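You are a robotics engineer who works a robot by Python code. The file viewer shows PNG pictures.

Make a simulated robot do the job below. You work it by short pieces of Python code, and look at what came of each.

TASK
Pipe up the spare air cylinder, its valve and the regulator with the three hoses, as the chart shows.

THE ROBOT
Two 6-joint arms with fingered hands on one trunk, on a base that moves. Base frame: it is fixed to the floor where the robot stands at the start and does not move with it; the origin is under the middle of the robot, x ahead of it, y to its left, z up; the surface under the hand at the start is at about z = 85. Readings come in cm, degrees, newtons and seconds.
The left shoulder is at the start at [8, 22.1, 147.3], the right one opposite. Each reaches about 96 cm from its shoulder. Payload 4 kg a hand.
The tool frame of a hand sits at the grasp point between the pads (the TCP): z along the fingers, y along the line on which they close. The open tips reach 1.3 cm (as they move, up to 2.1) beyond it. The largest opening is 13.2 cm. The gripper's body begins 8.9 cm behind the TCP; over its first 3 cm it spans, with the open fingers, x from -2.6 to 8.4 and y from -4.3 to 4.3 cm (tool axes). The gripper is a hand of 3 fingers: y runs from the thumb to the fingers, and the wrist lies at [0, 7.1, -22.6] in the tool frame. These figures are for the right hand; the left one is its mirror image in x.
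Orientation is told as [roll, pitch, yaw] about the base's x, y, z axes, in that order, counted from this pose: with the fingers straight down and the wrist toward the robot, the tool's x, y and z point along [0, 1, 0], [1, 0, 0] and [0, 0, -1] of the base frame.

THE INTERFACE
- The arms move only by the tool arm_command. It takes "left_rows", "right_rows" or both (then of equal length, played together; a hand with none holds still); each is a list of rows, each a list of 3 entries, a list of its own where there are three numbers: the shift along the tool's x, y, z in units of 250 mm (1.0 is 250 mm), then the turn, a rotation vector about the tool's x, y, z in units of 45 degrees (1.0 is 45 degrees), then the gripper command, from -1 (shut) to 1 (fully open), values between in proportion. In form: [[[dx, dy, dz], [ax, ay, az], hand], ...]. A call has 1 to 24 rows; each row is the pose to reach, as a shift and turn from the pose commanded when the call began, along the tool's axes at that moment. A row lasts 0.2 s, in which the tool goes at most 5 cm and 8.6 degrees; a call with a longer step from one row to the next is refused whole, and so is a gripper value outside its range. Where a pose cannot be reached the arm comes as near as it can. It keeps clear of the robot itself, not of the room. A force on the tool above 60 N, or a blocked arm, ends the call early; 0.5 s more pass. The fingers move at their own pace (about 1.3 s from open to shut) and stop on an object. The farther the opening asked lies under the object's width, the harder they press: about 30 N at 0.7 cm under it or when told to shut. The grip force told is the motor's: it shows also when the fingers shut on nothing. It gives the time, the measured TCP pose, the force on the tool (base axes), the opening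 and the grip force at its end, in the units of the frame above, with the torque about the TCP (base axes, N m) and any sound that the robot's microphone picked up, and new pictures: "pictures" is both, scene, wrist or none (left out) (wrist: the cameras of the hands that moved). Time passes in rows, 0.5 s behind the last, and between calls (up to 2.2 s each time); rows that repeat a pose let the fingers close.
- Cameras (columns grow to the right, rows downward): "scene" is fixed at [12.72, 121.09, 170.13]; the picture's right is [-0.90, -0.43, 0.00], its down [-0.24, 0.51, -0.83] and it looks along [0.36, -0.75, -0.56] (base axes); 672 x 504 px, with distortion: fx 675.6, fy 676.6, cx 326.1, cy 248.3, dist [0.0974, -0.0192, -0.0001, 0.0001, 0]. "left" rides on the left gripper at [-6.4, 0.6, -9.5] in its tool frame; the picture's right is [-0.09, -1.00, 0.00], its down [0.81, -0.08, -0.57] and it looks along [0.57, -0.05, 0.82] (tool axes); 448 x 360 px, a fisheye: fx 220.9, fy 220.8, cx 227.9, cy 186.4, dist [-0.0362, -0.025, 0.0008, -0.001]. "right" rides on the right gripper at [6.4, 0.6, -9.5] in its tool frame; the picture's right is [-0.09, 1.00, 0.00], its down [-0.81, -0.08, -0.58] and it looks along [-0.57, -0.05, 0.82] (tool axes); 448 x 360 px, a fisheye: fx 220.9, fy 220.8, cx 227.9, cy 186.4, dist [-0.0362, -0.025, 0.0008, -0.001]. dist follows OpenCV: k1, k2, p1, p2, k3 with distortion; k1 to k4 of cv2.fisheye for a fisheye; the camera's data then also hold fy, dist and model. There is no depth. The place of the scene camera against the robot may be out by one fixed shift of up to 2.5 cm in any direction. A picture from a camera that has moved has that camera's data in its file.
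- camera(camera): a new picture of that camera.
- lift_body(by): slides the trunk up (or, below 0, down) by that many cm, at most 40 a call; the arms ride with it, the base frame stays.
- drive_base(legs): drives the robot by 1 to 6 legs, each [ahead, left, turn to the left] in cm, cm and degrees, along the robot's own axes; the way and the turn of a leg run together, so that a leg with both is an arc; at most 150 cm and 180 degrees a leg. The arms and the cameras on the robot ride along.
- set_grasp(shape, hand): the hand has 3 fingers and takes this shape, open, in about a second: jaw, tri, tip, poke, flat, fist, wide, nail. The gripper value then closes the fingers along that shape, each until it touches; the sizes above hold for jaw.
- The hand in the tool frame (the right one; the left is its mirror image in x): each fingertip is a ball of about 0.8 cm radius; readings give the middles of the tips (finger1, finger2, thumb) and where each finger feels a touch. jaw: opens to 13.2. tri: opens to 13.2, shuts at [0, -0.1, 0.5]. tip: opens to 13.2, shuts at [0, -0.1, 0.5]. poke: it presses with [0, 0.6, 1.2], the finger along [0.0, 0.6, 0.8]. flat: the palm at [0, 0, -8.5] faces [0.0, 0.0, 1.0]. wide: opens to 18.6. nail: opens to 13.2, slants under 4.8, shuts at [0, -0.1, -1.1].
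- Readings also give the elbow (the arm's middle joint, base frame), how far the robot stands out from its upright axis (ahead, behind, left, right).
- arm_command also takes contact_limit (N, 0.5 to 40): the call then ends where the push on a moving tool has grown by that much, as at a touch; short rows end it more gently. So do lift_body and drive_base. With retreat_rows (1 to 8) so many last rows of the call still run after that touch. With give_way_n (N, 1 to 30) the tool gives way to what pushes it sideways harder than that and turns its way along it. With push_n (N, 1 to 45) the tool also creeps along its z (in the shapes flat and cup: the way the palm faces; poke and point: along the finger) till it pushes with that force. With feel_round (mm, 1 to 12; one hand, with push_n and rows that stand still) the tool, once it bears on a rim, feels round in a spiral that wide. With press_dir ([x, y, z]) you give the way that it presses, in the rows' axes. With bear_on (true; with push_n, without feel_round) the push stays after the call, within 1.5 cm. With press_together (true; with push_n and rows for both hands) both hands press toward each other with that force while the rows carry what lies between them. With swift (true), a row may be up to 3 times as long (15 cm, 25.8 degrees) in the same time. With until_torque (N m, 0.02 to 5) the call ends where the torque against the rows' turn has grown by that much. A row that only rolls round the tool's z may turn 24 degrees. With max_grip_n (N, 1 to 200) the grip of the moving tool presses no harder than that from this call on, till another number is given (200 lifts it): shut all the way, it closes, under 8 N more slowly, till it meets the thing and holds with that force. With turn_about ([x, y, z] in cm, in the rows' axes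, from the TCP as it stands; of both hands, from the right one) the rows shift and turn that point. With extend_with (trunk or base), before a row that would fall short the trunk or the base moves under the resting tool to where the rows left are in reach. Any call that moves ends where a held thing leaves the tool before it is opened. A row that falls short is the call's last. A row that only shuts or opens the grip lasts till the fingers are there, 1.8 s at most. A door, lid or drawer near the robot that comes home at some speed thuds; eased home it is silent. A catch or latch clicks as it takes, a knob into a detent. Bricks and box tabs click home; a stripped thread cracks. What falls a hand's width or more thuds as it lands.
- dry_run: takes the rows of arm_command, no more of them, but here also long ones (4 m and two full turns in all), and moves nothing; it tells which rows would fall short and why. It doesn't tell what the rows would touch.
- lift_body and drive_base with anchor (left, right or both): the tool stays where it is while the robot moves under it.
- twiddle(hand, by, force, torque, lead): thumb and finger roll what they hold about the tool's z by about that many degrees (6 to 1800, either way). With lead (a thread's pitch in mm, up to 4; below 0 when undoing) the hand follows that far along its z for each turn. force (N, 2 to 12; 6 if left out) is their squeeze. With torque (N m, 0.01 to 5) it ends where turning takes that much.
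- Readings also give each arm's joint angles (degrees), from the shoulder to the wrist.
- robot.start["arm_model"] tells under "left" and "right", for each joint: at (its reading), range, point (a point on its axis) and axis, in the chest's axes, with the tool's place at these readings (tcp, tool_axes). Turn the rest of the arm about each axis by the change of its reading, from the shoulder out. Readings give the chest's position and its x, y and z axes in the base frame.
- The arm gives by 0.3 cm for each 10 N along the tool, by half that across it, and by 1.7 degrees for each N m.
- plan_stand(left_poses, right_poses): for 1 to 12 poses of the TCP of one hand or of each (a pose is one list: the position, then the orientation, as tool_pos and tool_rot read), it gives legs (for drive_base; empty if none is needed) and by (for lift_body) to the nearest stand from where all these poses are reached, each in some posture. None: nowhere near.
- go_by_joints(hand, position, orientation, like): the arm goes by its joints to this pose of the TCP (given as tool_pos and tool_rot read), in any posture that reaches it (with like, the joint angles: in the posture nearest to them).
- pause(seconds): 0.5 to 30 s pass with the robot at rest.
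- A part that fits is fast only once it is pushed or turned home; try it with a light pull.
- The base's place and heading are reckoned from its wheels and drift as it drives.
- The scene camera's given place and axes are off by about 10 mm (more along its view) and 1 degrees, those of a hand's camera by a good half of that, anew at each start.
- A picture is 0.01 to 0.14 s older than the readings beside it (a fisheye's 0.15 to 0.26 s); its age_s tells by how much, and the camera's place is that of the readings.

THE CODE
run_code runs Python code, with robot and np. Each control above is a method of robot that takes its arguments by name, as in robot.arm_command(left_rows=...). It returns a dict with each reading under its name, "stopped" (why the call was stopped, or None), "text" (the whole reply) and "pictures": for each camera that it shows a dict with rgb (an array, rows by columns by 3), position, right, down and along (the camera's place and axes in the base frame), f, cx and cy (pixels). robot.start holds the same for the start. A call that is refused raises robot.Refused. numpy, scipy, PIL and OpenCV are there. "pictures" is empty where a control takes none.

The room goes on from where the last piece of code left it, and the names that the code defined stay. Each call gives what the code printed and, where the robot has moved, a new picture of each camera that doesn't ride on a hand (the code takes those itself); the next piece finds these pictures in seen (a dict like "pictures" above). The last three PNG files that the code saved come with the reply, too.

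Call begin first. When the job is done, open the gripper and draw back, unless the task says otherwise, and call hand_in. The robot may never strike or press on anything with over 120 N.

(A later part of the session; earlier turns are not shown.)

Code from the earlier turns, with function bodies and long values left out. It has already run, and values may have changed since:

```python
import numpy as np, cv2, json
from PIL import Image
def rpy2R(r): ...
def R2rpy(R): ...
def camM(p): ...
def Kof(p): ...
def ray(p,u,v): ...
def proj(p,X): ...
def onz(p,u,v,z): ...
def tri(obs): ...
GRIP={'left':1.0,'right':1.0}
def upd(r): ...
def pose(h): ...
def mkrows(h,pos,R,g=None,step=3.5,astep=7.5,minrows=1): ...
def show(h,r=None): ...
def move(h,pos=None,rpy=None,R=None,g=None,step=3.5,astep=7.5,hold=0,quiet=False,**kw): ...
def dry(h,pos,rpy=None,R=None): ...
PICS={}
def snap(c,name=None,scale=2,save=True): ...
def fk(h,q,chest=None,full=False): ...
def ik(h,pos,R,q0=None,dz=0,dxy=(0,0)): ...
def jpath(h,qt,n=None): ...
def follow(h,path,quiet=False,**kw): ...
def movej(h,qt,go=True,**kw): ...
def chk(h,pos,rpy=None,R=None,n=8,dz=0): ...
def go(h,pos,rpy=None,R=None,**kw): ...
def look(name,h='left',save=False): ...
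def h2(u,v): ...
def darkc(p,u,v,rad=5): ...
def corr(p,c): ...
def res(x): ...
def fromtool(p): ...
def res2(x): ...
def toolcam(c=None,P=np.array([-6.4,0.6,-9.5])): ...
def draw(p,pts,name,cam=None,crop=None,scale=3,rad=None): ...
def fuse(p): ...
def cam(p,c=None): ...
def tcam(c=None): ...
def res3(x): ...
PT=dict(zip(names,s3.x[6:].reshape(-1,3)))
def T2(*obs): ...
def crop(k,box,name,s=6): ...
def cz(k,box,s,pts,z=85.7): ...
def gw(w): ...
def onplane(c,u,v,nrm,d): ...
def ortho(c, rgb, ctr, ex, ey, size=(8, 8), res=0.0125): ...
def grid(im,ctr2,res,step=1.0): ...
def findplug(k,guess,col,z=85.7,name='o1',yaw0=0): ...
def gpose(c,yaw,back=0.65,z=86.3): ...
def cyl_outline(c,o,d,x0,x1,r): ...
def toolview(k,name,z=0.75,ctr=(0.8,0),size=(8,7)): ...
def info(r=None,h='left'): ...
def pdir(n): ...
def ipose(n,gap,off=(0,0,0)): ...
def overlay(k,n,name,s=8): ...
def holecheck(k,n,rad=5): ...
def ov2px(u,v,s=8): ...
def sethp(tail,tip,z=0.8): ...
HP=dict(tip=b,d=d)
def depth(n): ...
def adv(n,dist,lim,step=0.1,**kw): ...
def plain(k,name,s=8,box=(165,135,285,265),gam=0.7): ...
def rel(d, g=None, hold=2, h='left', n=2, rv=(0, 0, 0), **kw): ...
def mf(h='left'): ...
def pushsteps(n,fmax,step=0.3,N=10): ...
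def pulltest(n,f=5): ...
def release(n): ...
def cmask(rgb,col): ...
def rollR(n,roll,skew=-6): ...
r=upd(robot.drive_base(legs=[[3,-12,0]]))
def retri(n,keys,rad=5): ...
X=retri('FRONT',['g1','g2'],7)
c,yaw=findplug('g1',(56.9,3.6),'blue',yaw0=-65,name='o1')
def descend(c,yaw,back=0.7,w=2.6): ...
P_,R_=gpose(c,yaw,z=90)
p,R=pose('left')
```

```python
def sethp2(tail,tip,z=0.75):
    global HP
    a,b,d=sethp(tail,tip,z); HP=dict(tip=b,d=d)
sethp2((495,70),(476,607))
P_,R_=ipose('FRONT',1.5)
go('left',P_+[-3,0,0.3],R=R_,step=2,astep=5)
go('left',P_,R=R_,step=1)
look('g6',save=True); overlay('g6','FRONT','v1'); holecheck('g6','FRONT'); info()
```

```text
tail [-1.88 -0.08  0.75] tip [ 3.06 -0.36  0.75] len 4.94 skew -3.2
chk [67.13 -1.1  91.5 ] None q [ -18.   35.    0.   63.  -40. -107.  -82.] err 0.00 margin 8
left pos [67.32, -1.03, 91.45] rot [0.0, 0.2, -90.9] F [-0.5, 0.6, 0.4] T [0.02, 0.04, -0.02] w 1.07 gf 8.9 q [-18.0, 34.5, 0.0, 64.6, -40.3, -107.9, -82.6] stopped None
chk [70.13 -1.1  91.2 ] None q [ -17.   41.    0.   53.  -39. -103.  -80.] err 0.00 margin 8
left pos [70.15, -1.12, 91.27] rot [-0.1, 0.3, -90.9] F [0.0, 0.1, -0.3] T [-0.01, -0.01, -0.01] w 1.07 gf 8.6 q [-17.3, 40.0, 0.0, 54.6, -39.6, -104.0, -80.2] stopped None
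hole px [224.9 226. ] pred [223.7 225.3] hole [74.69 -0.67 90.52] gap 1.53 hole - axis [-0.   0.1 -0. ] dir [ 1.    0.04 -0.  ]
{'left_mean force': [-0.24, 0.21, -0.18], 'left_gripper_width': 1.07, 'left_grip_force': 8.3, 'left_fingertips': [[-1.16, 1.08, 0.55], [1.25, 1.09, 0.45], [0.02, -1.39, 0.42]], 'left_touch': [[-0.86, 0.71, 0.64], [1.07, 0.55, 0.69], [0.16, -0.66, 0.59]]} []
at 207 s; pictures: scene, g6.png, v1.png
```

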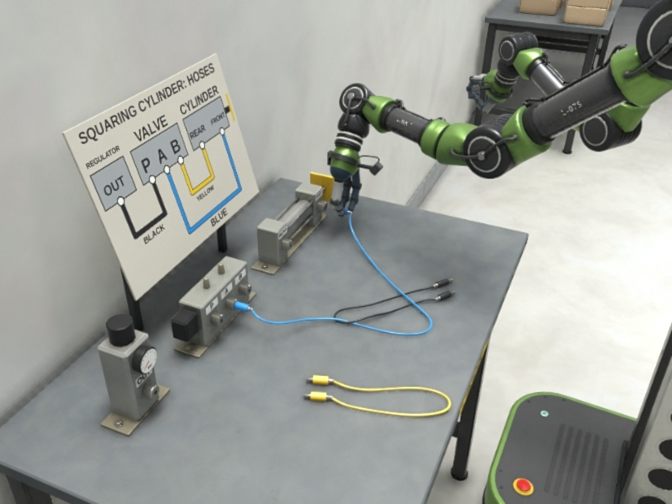

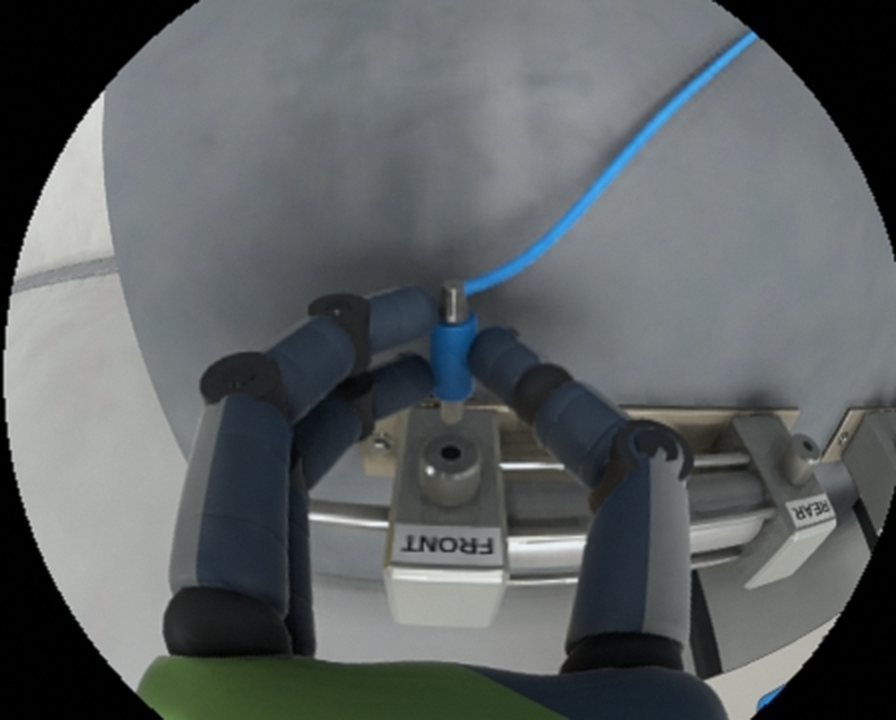

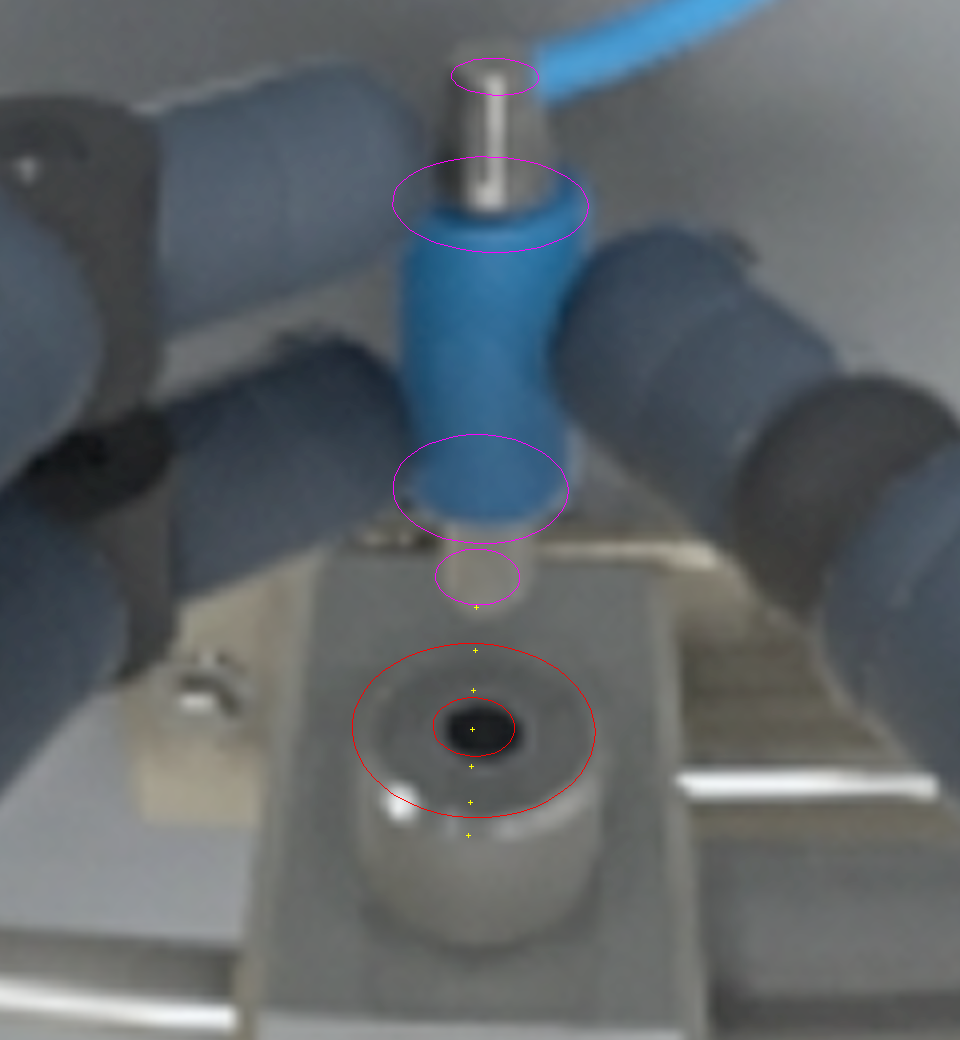

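```python
sethp2((497,70),(487,607))
P_,R_=ipose('FRONT',1.5,(0,0.05,0.03))
go('left',P_+[0,-5,0],R=R_,step=1.5); go('left',P_,R=R_,step=1.5)
P_,R_=ipose('FRONT',0.8,(0,0.05,0.03)); move('left',P_,R=R_,step=0.5)
look('g7'); overlay('g7','FRONT','v1'); holecheck('g7','FRONT',4); info()
```

```text
tail [-1.88 -0.09  0.75] tip [ 3.05 -0.45  0.75] len 4.94 skew -4.1
chk [70.13 -6.1  91.23] None q [ -21.   44.    0.   46.  -38. -103.  -75.] err 0.00 margin 12
left pos [70.12, -6.12, 91.24] rot [0.2, -0.1, -91.9] F [0.6, 0.2, -0.3] T [-0.02, -0.02, 0.01] w 1.12 gf 8.3 q [-21.6, 43.5, 0.0, 48.4, -38.4, -103.8, -75.7] stopped None
chk [70.13 -1.1  91.23] None q [ -17.   40.    0.   54.  -39. -103.  -81.] err 0.00 margin 12
left pos [70.07, -1.21, 91.19] rot [0.0, -0.1, -92.4] F [-0.5, 0.1, 0.0] T [-0.03, 0.01, 0.03] w 1.12 gf 8.0 q [-17.2, 39.6, 0.0, 55.3, -39.5, -103.1, -81.5] stopped None
left pos [70.78, -1.02, 91.07] rot [-0.1, -0.1, -91.9] F [0.3, -0.4, -0.3] T [-0.05, -0.04, 0.02] w 1.12 gf 8.1 q [-16.9, 41.3, 0.0, 52.3, -39.4, -102.3, -80.5] stopped None
hole px [224.4 219.2] pred [224.  219.9] hole [74.69 -0.72 90.38] gap 0.82 hole - axis [ 0.   -0.06  0.02] dir [ 1.    0.04 -0.  ]
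{'left_mean force': [-0.14, -0.25, 0.11], 'left_gripper_width': 1.12, 'left_grip_force': 8.6, 'left_fingertips': [[-1.16, 1.08, 0.55], [1.25, 1.09, 0.45], [0.0, -1.42, 0.27]], 'left_touch': [[-0.9, 0.71, 0.59], [1.15, 0.56, 0.55], [0.0, -0.66, 0.6]]} []
at 213 s; pictures: scene, v1.png
```

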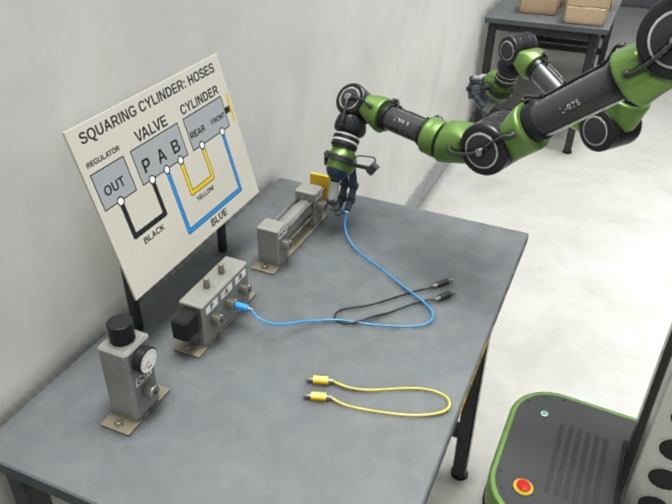

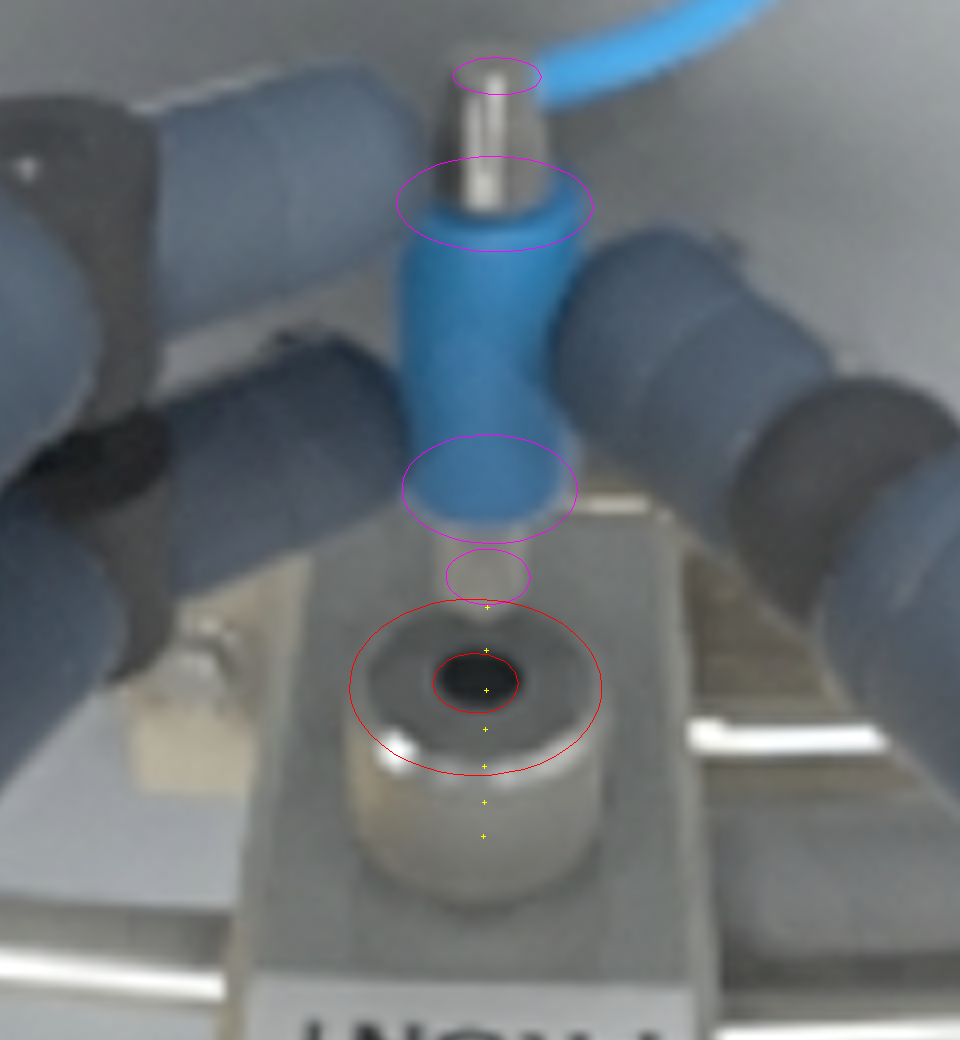

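```python
adv('FRONT',2.0,4)
look('g8'); overlay('g8','FRONT','v1')
```

```text
left pos [72.18, -1.02, 91.19] rot [-0.1, -0.1, -91.9] F [-0.6, -0.9, -1.3] T [-0.01, 0.0, -0.03] w 1.15 gf 12.2 q [-16.5, 44.3, 0.0, 46.9, -39.1, -100.2, -79.3] stopped stopped in row 16 (left hand): the force on the tool changed by as much as was asked; the commanded pose now lies on the row's line, as far along as the tool got
{'left_gripper_width': 1.15, 'left_grip_force': 12.2, 'left_fingertips': [[-1.17, 1.06, 0.4], [1.25, 1.09, 0.45], [-0.04, -1.26, 0.34]], 'left_touch': [[-0.96, 0.65, 0.6], [1.06, 0.5, 0.56], [-0.07, -0.68, 0.49]]} ["stopped in row 16 (left hand): the force on the tool changed by as much as was asked; the commanded pose now lies on the row's line, as far along as the tool got"]
depth 0.55 off [-0.    0.06 -0.02]
at 220 s; pictures: scene, v1.png
```

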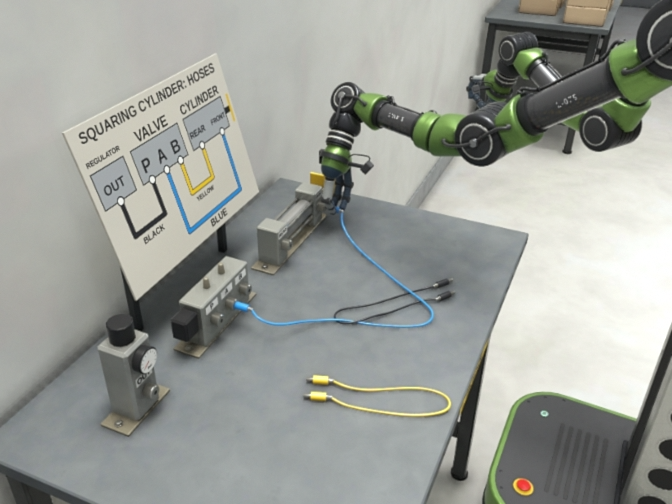

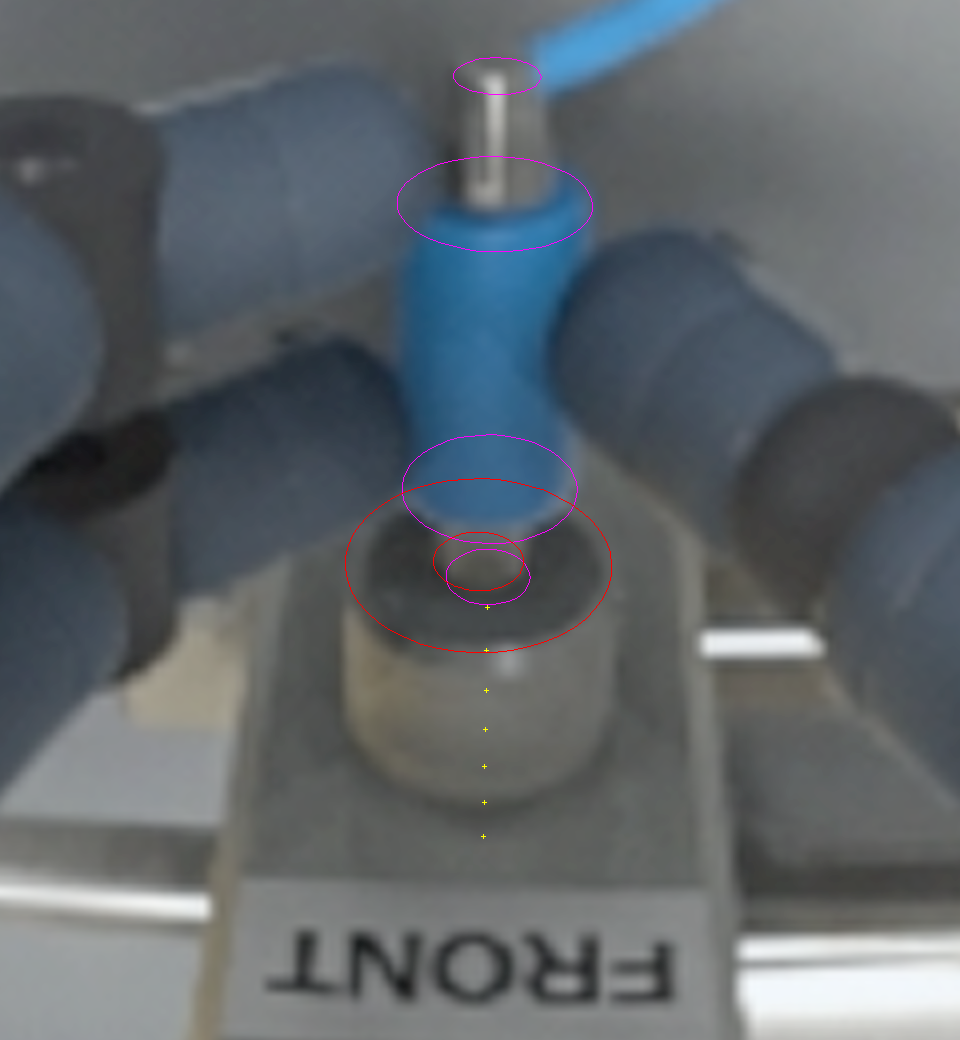

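```python
pushsteps('FRONT',8.5,step=0.2); info(); depth('FRONT')
look('g9'); overlay('g9','FRONT','v1')
```

```text
[72.23, -1.08, 91.11] [-0.2, 0.0, -91.9] F [-3.94 -0.44  0.51] T [-0.03, 0.0, -0.01] gf 12.5 []
[72.38, -1.05, 91.24] [-0.1, 0.1, -91.7] F [-4.7   0.28  0.88] T [0.01, 0.04, -0.01] gf 12.0 []
[72.52, -1.0, 91.28] [-0.2, 0.1, -91.7] F [-6.73 -0.43  0.93] T [0.0, 0.03, -0.03] gf 11.8 []
[72.62, -1.05, 91.15] [-0.4, -0.1, -91.9] F [-9.57 -0.36  1.47] T [0.0, 0.04, 0.01] gf 11.5 []
{'left_mean force': [-9.57, -0.36, 1.47], 'left_gripper_width': 1.09, 'left_grip_force': 11.5, 'left_fingertips': [[-1.25, 1.25, 0.49], [1.25, 1.09, 0.45], [0.0, -1.32, 0.29]], 'left_touch': [[-0.94, 0.51, 0.55], [1.06, 0.49, 0.58], [0.1, -0.71, 0.65]]} []
depth 0.98 off [-0.    0.01 -0.07]
at 228 s; pictures: scene, v1.png
```

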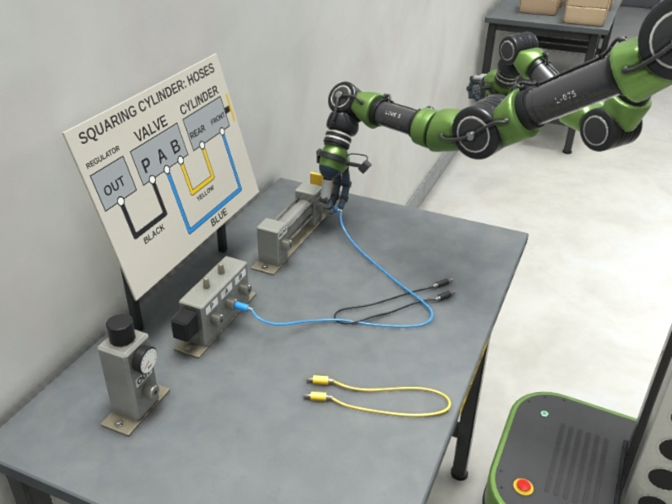

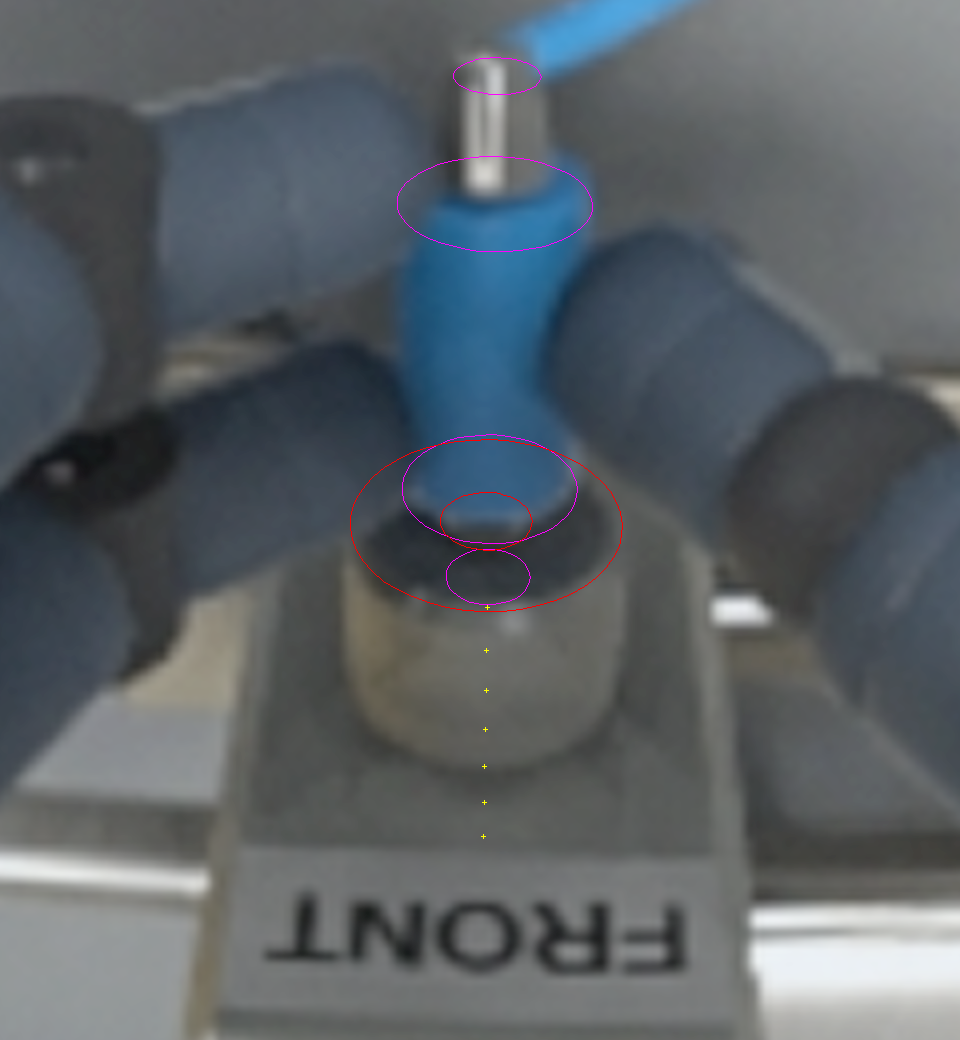

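```python
def regrip(n,back=0.3,down=0.45,tag='r'):
    F=-mf()@pdir(n)
    rel(-pdir(n)*max(F-1,0)*0.035,hold=1)
    rel([0,0,0],g=gw(2.2))
    rel(-pdir(n)*back+[0,0,-down],n=3)
    look(tag+'1'); plain(tag+'1','c1')
regrip('FRONT')
```

```text
left pos [72.59, -1.04, 91.16] rot [-0.1, -0.1, -91.8] F [-4.8, -0.1, 1.6] T [-0.01, 0.01, 0.0] w 1.09 gf 11.6 q [-16.4, 45.8, 0.0, 43.9, -38.9, -99.2, -78.6] stopped None
{'left_gripper_width': 1.09, 'left_grip_force': 11.6, 'left_fingertips': [[-1.21, 1.11, 0.38], [1.25, 1.09, 0.45], [0.0, -1.32, 0.29]], 'left_touch': [[-0.97, 0.59, 0.67], [1.06, 0.54, 0.63], [0.15, -0.7, 0.57]]} []
left pos [72.62, -0.96, 91.12] rot [-0.1, 0.1, -92.0] F [-0.8, 0.1, 0.4] T [-0.01, 0.02, -0.01] w 2.14 gf 0.0 q [-16.4, 45.7, 0.0, 44.2, -39.0, -99.1, -78.6] stopped None
{'left_mean force': [-1.22, -0.14, 0.36], 'left_gripper_width': 2.14, 'left_grip_force': 0.0, 'left_fingertips': [[-1.2, 1.9, 0.59], [1.22, 1.93, 0.5], [-0.03, -2.03, 0.39]]} []
left pos [72.36, -0.94, 90.81] rot [-0.1, 0.0, -92.0] F [-0.5, 0.7, -0.3] T [0.01, 0.0, 0.02] w 2.12 gf 0.1 q [-16.5, 45.1, 0.0, 44.6, -38.9, -99.0, -78.4] stopped None
{'left_mean force': [0.16, -0.19, -0.15], 'left_gripper_width': 2.12, 'left_grip_force': 0.1, 'left_fingertips': [[-1.2, 1.9, 0.59], [1.22, 1.93, 0.5], [-0.03, -2.03, 0.39]]} []
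at 234 s; pictures: scene, c1.png
```

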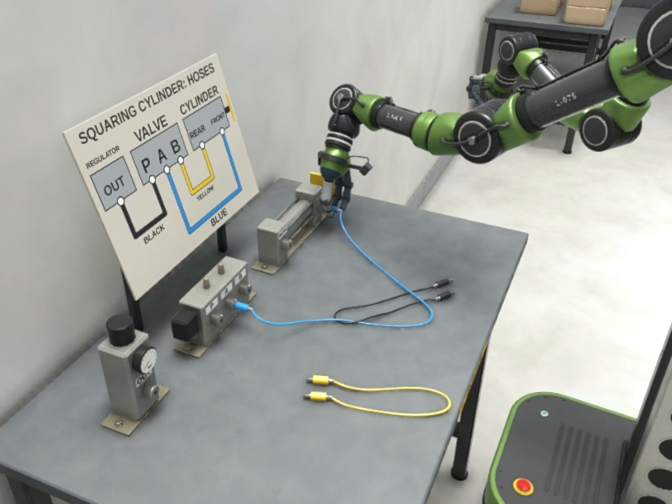

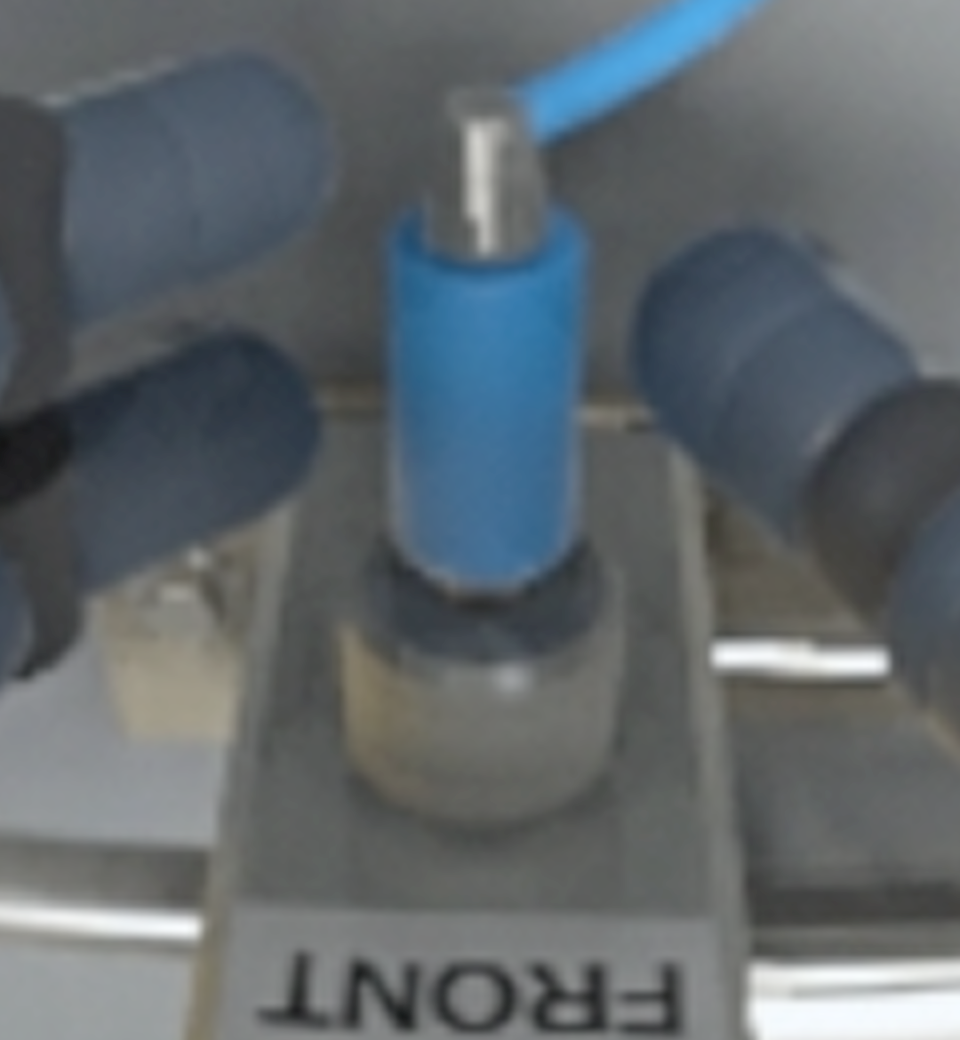

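```python
def seat(n,fmax=30,step=0.3,N=12):
    snapped=False
    for i in range(N):
        p,R=pose('left'); v=R.T@pdir(n)*step
        rows=[[list(map(float,v*j/2/25)),[0,0,0],GRIP['left']] for j in(1,2,2,2,2)]
        r=upd(robot.arm_command(left_rows=rows))
        ex=[l for l in r['text'].split('\n') if not l.startswith(('left_','right_','time','trunk','robot x','stands','chest','left joints','right joints'))]
        F=-mf()@pdir(n)
        print(r['left_tool_pos'],r['left_tool_rot'],'F',mf(),'T',r['left_ft_torque'],'gf',r['left_grip_force'],ex)
        snapped|=any('snap' in e or 'click' in e for e in ex)
        if F>fmax or r['stopped'] or (snapped and F>19): break
    return snapped
rel([0,0.05,-0.05],rv=(0,0,-2.5))
rel([0,0,0],g=-1,hold=4,max_grip_n=40)
print(seat('FRONT')); info()
look('g10'); plain('g10','c1')
```

```text
left pos [72.33, -0.91, 90.65] rot [-0.1, 0.2, -94.4] F [-0.2, -0.3, -0.1] T [-0.02, 0.0, -0.01] w 2.12 gf 0.1 q [-16.5, 44.2, 0.0, 46.2, -39.4, -98.1, -81.0] stopped None
{'left_mean force': [0.03, -0.11, 0.58], 'left_gripper_width': 2.12, 'left_grip_force': 0.1, 'left_fingertips': [[-1.2, 1.9, 0.59], [1.22, 1.93, 0.5], [-0.03, -2.03, 0.39]]} []
left pos [72.38, -0.78, 90.55] rot [-0.2, 0.2, -94.3] F [-3.8, 2.7, -0.3] T [0.01, -0.04, 0.02] w 0.68 gf 30.0 q [-16.5, 44.3, 0.0, 45.8, -39.4, -98.0, -80.9] stopped None
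{'left_mean force': [-0.88, 1.21, -0.12], 'left_gripper_width': 0.68, 'left_grip_force': 30.0, 'left_fingertips': [[-1.23, 1.1, 0.49], [1.18, 1.07, 0.55], [-0.01, -1.01, 0.31]], 'left_touch': [[-1.17, 0.75, 0.15], [1.14, 0.69, 0.22], [0.21, -0.51, 0.17]]} []
[72.41, -0.78, 90.54] [-0.5, 0.2, -94.3] F [-8.15  2.54 -0.3 ] T [0.04, -0.01, 0.03] gf 30.1 []
[72.4, -0.76, 90.62] [-0.4, 0.0, -94.3] F [-13.56   2.71   0.31] T [0.02, -0.02, 0.02] gf 29.7 []
[72.74, -0.84, 90.3] [-0.2, 0.1, -94.4] F [-12.13   3.46   0.48] T [0.0, -0.03, 0.03] gf 30.1 ['heard: snap']
[72.78, -0.83, 90.3] [-0.5, 0.0, -94.3] F [-17.05   3.64  -0.24] T [-0.03, -0.01, 0.0] gf 30.2 []
[72.96, -0.78, 90.34] [-0.9, 0.0, -94.3] F [-22.64   3.82  -0.05] T [0.01, 0.01, -0.05] gf 29.9 []
True
{'left_mean force': [-22.64, 3.82, -0.05], 'left_gripper_width': 0.75, 'left_grip_force': 29.9, 'left_fingertips': [[-1.23, 1.1, 0.49], [1.18, 1.07, 0.55], [-0.02, -0.89, 0.25]], 'left_touch': [[-0.97, 0.85, 0.21], [1.09, 0.69, 0.28], [0.09, -0.4, 0.08]]} []
at 246 s; pictures: scene, c1.png
```

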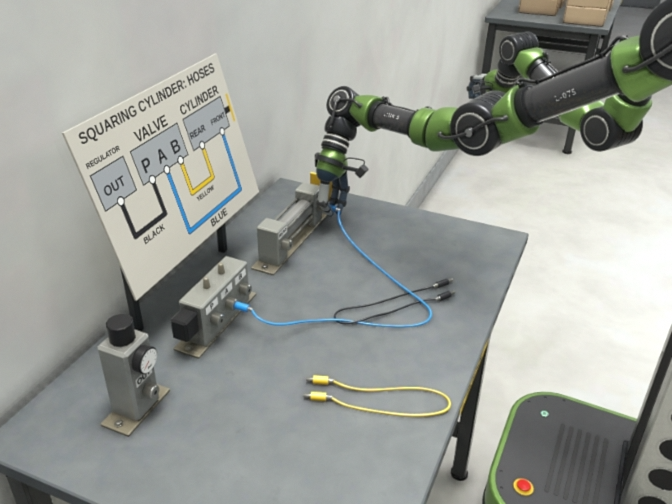

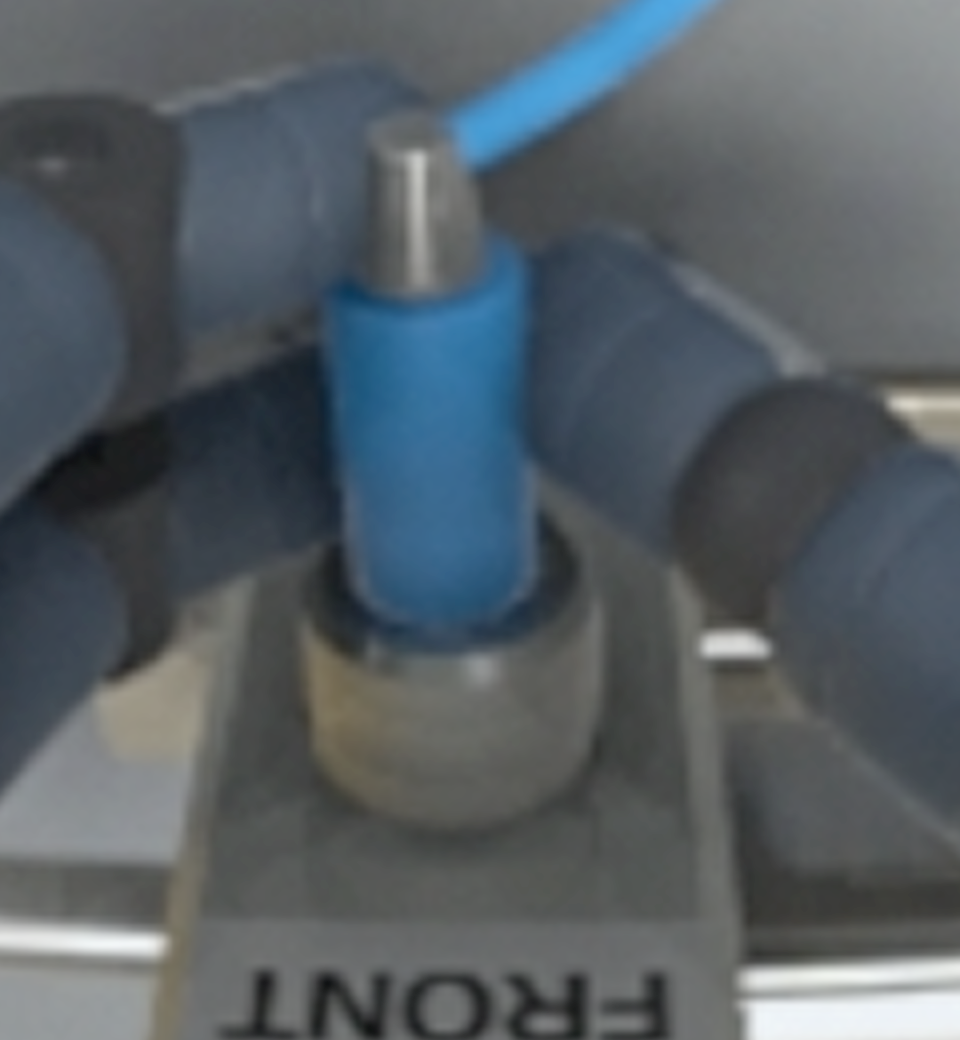

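```python
print('pull',pulltest('FRONT',4))
release('FRONT')
look('h0',save=True)
go('left',[58,8,96],[0,0,-130],g=1)
go('left',[50,12,97],[0,0,-150]); look('h1',save=True)
```

```text
left pos [72.76, -0.69, 90.33] rot [-0.1, 0.1, -94.3] F [0.0, 5.8, -0.6] T [0.04, 0.05, 0.02] w 0.73 gf 30.0 q [-16.3, 45.2, 0.0, 43.9, -39.4, -96.9, -80.0] stopped None
{'left_mean force': [-1.38, 5.29, -0.13], 'left_gripper_width': 0.73, 'left_grip_force': 30.0, 'left_fingertips': [[-1.22, 0.86, 0.56], [1.18, 1.07, 0.55], [-0.02, -0.89, 0.25]], 'left_touch': [[-0.99, 0.66, 0.1], [1.02, 0.74, 0.21], [0.06, -0.28, -0.01]]} []
left pos [72.72, -0.71, 90.37] rot [0.0, 0.1, -94.3] F [3.3, 6.0, 0.2] T [0.04, 0.03, 0.02] w 0.72 gf 29.9 q [-16.3, 44.9, 0.0, 44.5, -39.4, -97.2, -80.0] stopped None
{'left_mean force': [2.53, 5.8, -0.54], 'left_gripper_width': 0.72, 'left_grip_force': 29.9, 'left_fingertips': [[-1.22, 0.82, 0.57], [1.18, 1.07, 0.55], [-0.02, -0.89, 0.25]], 'left_touch': [[-1.03, 0.7, 0.01], [1.11, 0.69, 0.24], [0.14, -0.28, 0.04]]} []
left pos [72.56, -0.7, 90.45] rot [0.1, 0.2, -94.3] F [6.9, 5.3, 0.0] T [0.03, -0.01, 0.06] w 0.69 gf 30.1 q [-16.4, 44.5, 0.0, 45.3, -39.5, -97.5, -80.2] stopped None
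{'left_mean force': [6.1, 5.27, -0.51], 'left_gripper_width': 0.69, 'left_grip_force': 30.1, 'left_fingertips': [[-1.18, 0.8, 0.43], [1.18, 1.07, 0.55], [-0.01, -0.81, 0.28]], 'left_touch': [[-0.95, 0.74, -0.09], [1.06, 0.64, 0.24], [0.11, -0.27, -0.06]]} []
pull 6.289015546933354
left pos [72.56, -0.7, 90.45] rot [0.0, 0.2, -94.3] F [2.7, 5.6, -0.6] T [0.08, 0.01, 0.03] w 0.68 gf 29.9 q [-16.3, 44.8, 0.0, 44.7, -39.4, -97.3, -80.1] stopped None
{'left_gripper_width': 0.68, 'left_grip_force': 29.9, 'left_fingertips': [[-1.22, 0.73, 0.39], [1.18, 1.07, 0.55], [-0.01, -0.81, 0.28]], 'left_touch': [[-1.05, 0.73, -0.1], [1.03, 0.64, 0.2], [0.13, -0.34, 0.05]]} []
left pos [72.59, -0.81, 90.54] rot [-0.1, 0.2, -94.2] F [0.2, 0.8, 0.0] T [0.03, 0.01, 0.03] w 3.01 gf 0.1 q [-16.3, 45.1, 0.0, 43.9, -39.4, -97.0, -80.0] stopped None
{'left_mean force': [-0.16, 0.99, -3.46], 'left_gripper_width': 3.01, 'left_grip_force': 0.1, 'left_fingertips': [[-1.18, 2.27, 0.49], [1.22, 2.38, 0.49], [0.04, -2.44, 0.39]]} []
left pos [68.62, -0.59, 94.54] rot [0.0, 0.2, -94.2] F [-0.9, 0.1, 0.5] T [0.0, -0.02, 0.02] w 3.01 gf 0.0 q [-17.3, 36.4, 0.0, 66.5, -41.3, -108.1, -88.4] stopped None
chk [58, 8, 96] None q [ -10.   12.    0.  107.  -34.  -95. -130.] err 0.00 margin 8
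left pos [58.06, 7.99, 95.9] rot [0.2, -0.5, -130.3] F [0.0, 0.0, 0.2] T [0.0, -0.01, 0.04] w 13.11 gf 0.1 q [-9.6, 11.4, 0.0, 107.7, -33.2, -94.8, -130.8] stopped None
chk [50, 12, 97] None q [  -3.   -2.    0.  126.  -20.  -89. -153.] err 0.00 margin 19
left pos [50.01, 12.01, 96.87] rot [0.0, 0.2, -149.8] F [0.0, -0.2, 0.5] T [0.01, -0.01, -0.02] w 13.11 gf 0.0 q [-2.8, -2.5, 0.0, 126.4, -20.6, -88.7, -153.1] stopped None
at 263 s; pictures: scene, h0.png, h1.png
```

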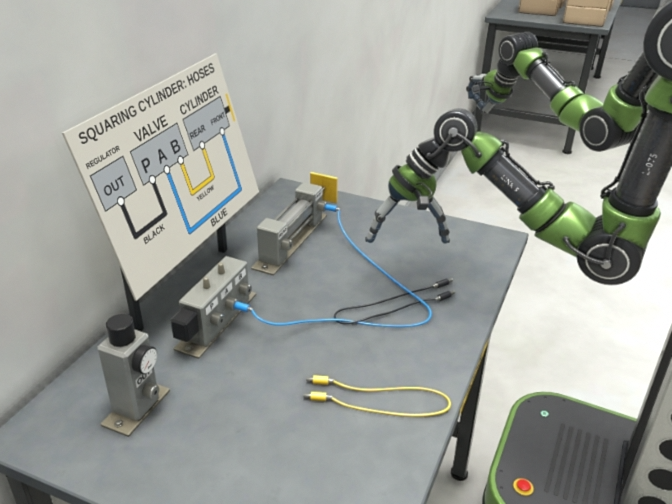

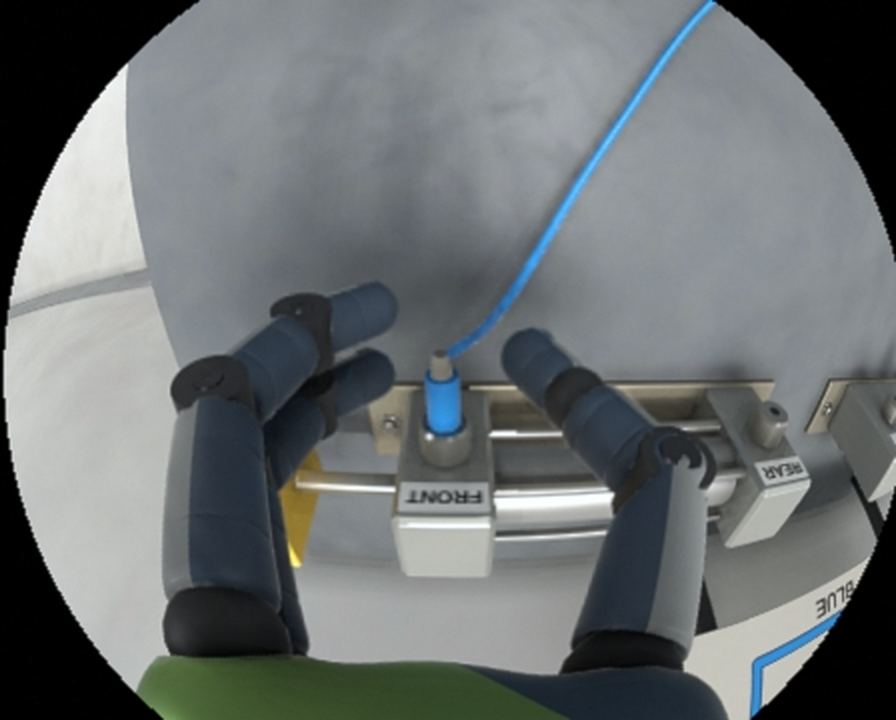

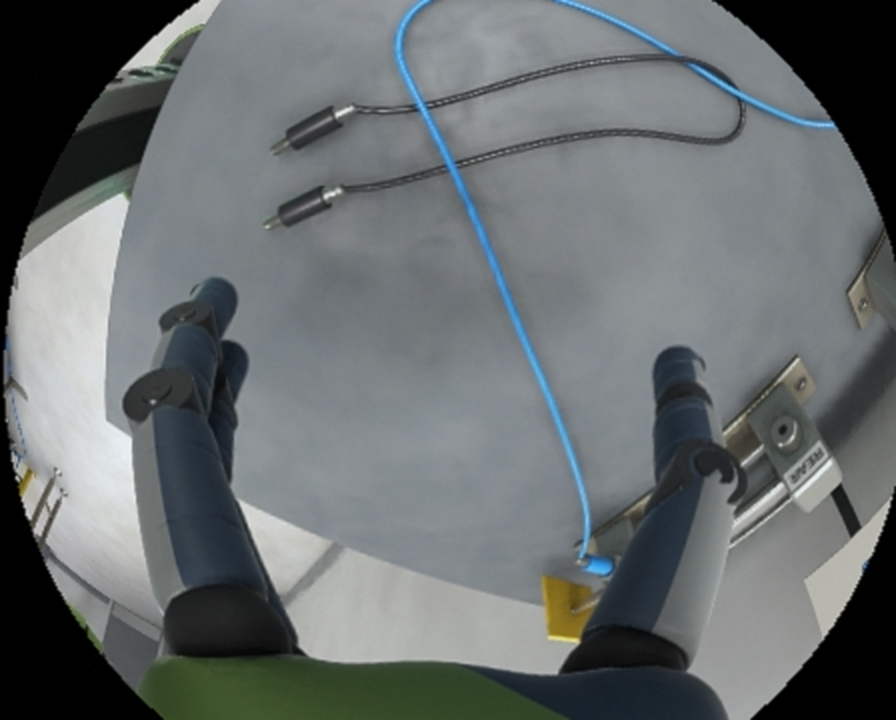

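```python
go('left',[56,22,91],[0,0,-150]); 
go('left',[55,27,89],[0,0,-150]); look('h2',save=True)
im,X=ortho(cam(PICS['h2']),PICS['h2']['rgb'],[56,29,85.3],[1,0,0],[0,1,0],(14,14),0.016); Image.fromarray(grid(im,(56,29),0.016,2)).save('c1.png')
im,X=ortho(cam(PICS['h1']),PICS['h1']['rgb'],[50,18,85.4],[1,0,0],[0,1,0],(36,36),0.04); Image.fromarray(grid(im,(50,18),0.04,2)).save('c2.png')
```

```text
chk [56, 22, 91] None q [  12.    5.    0.  107.  -12.  -74. -163.] err 0.00 margin 9
left pos [56.14, 21.9, 91.02] rot [-0.1, 0.3, -150.3] F [0.1, -0.3, -0.5] T [0.01, -0.01, 0.04] w 13.11 gf 0.0 q [12.1, 4.0, 0.0, 108.5, -11.8, -73.9, -163.1] stopped None
chk [55, 27, 89] None q [  20.    4.    0.  104.   -7.  -69. -169.] err 0.00 margin 3
left pos [55.18, 27.05, 89.08] rot [0.4, -0.2, -149.8] F [0.3, 0.1, 0.1] T [-0.01, -0.03, 0.02] w 13.11 gf 0.0 q [19.9, 4.1, 0.0, 105.1, -6.7, -70.0, -169.4] stopped None
at 269 s; pictures: scene, h2.png, c1.png, c2.png
```

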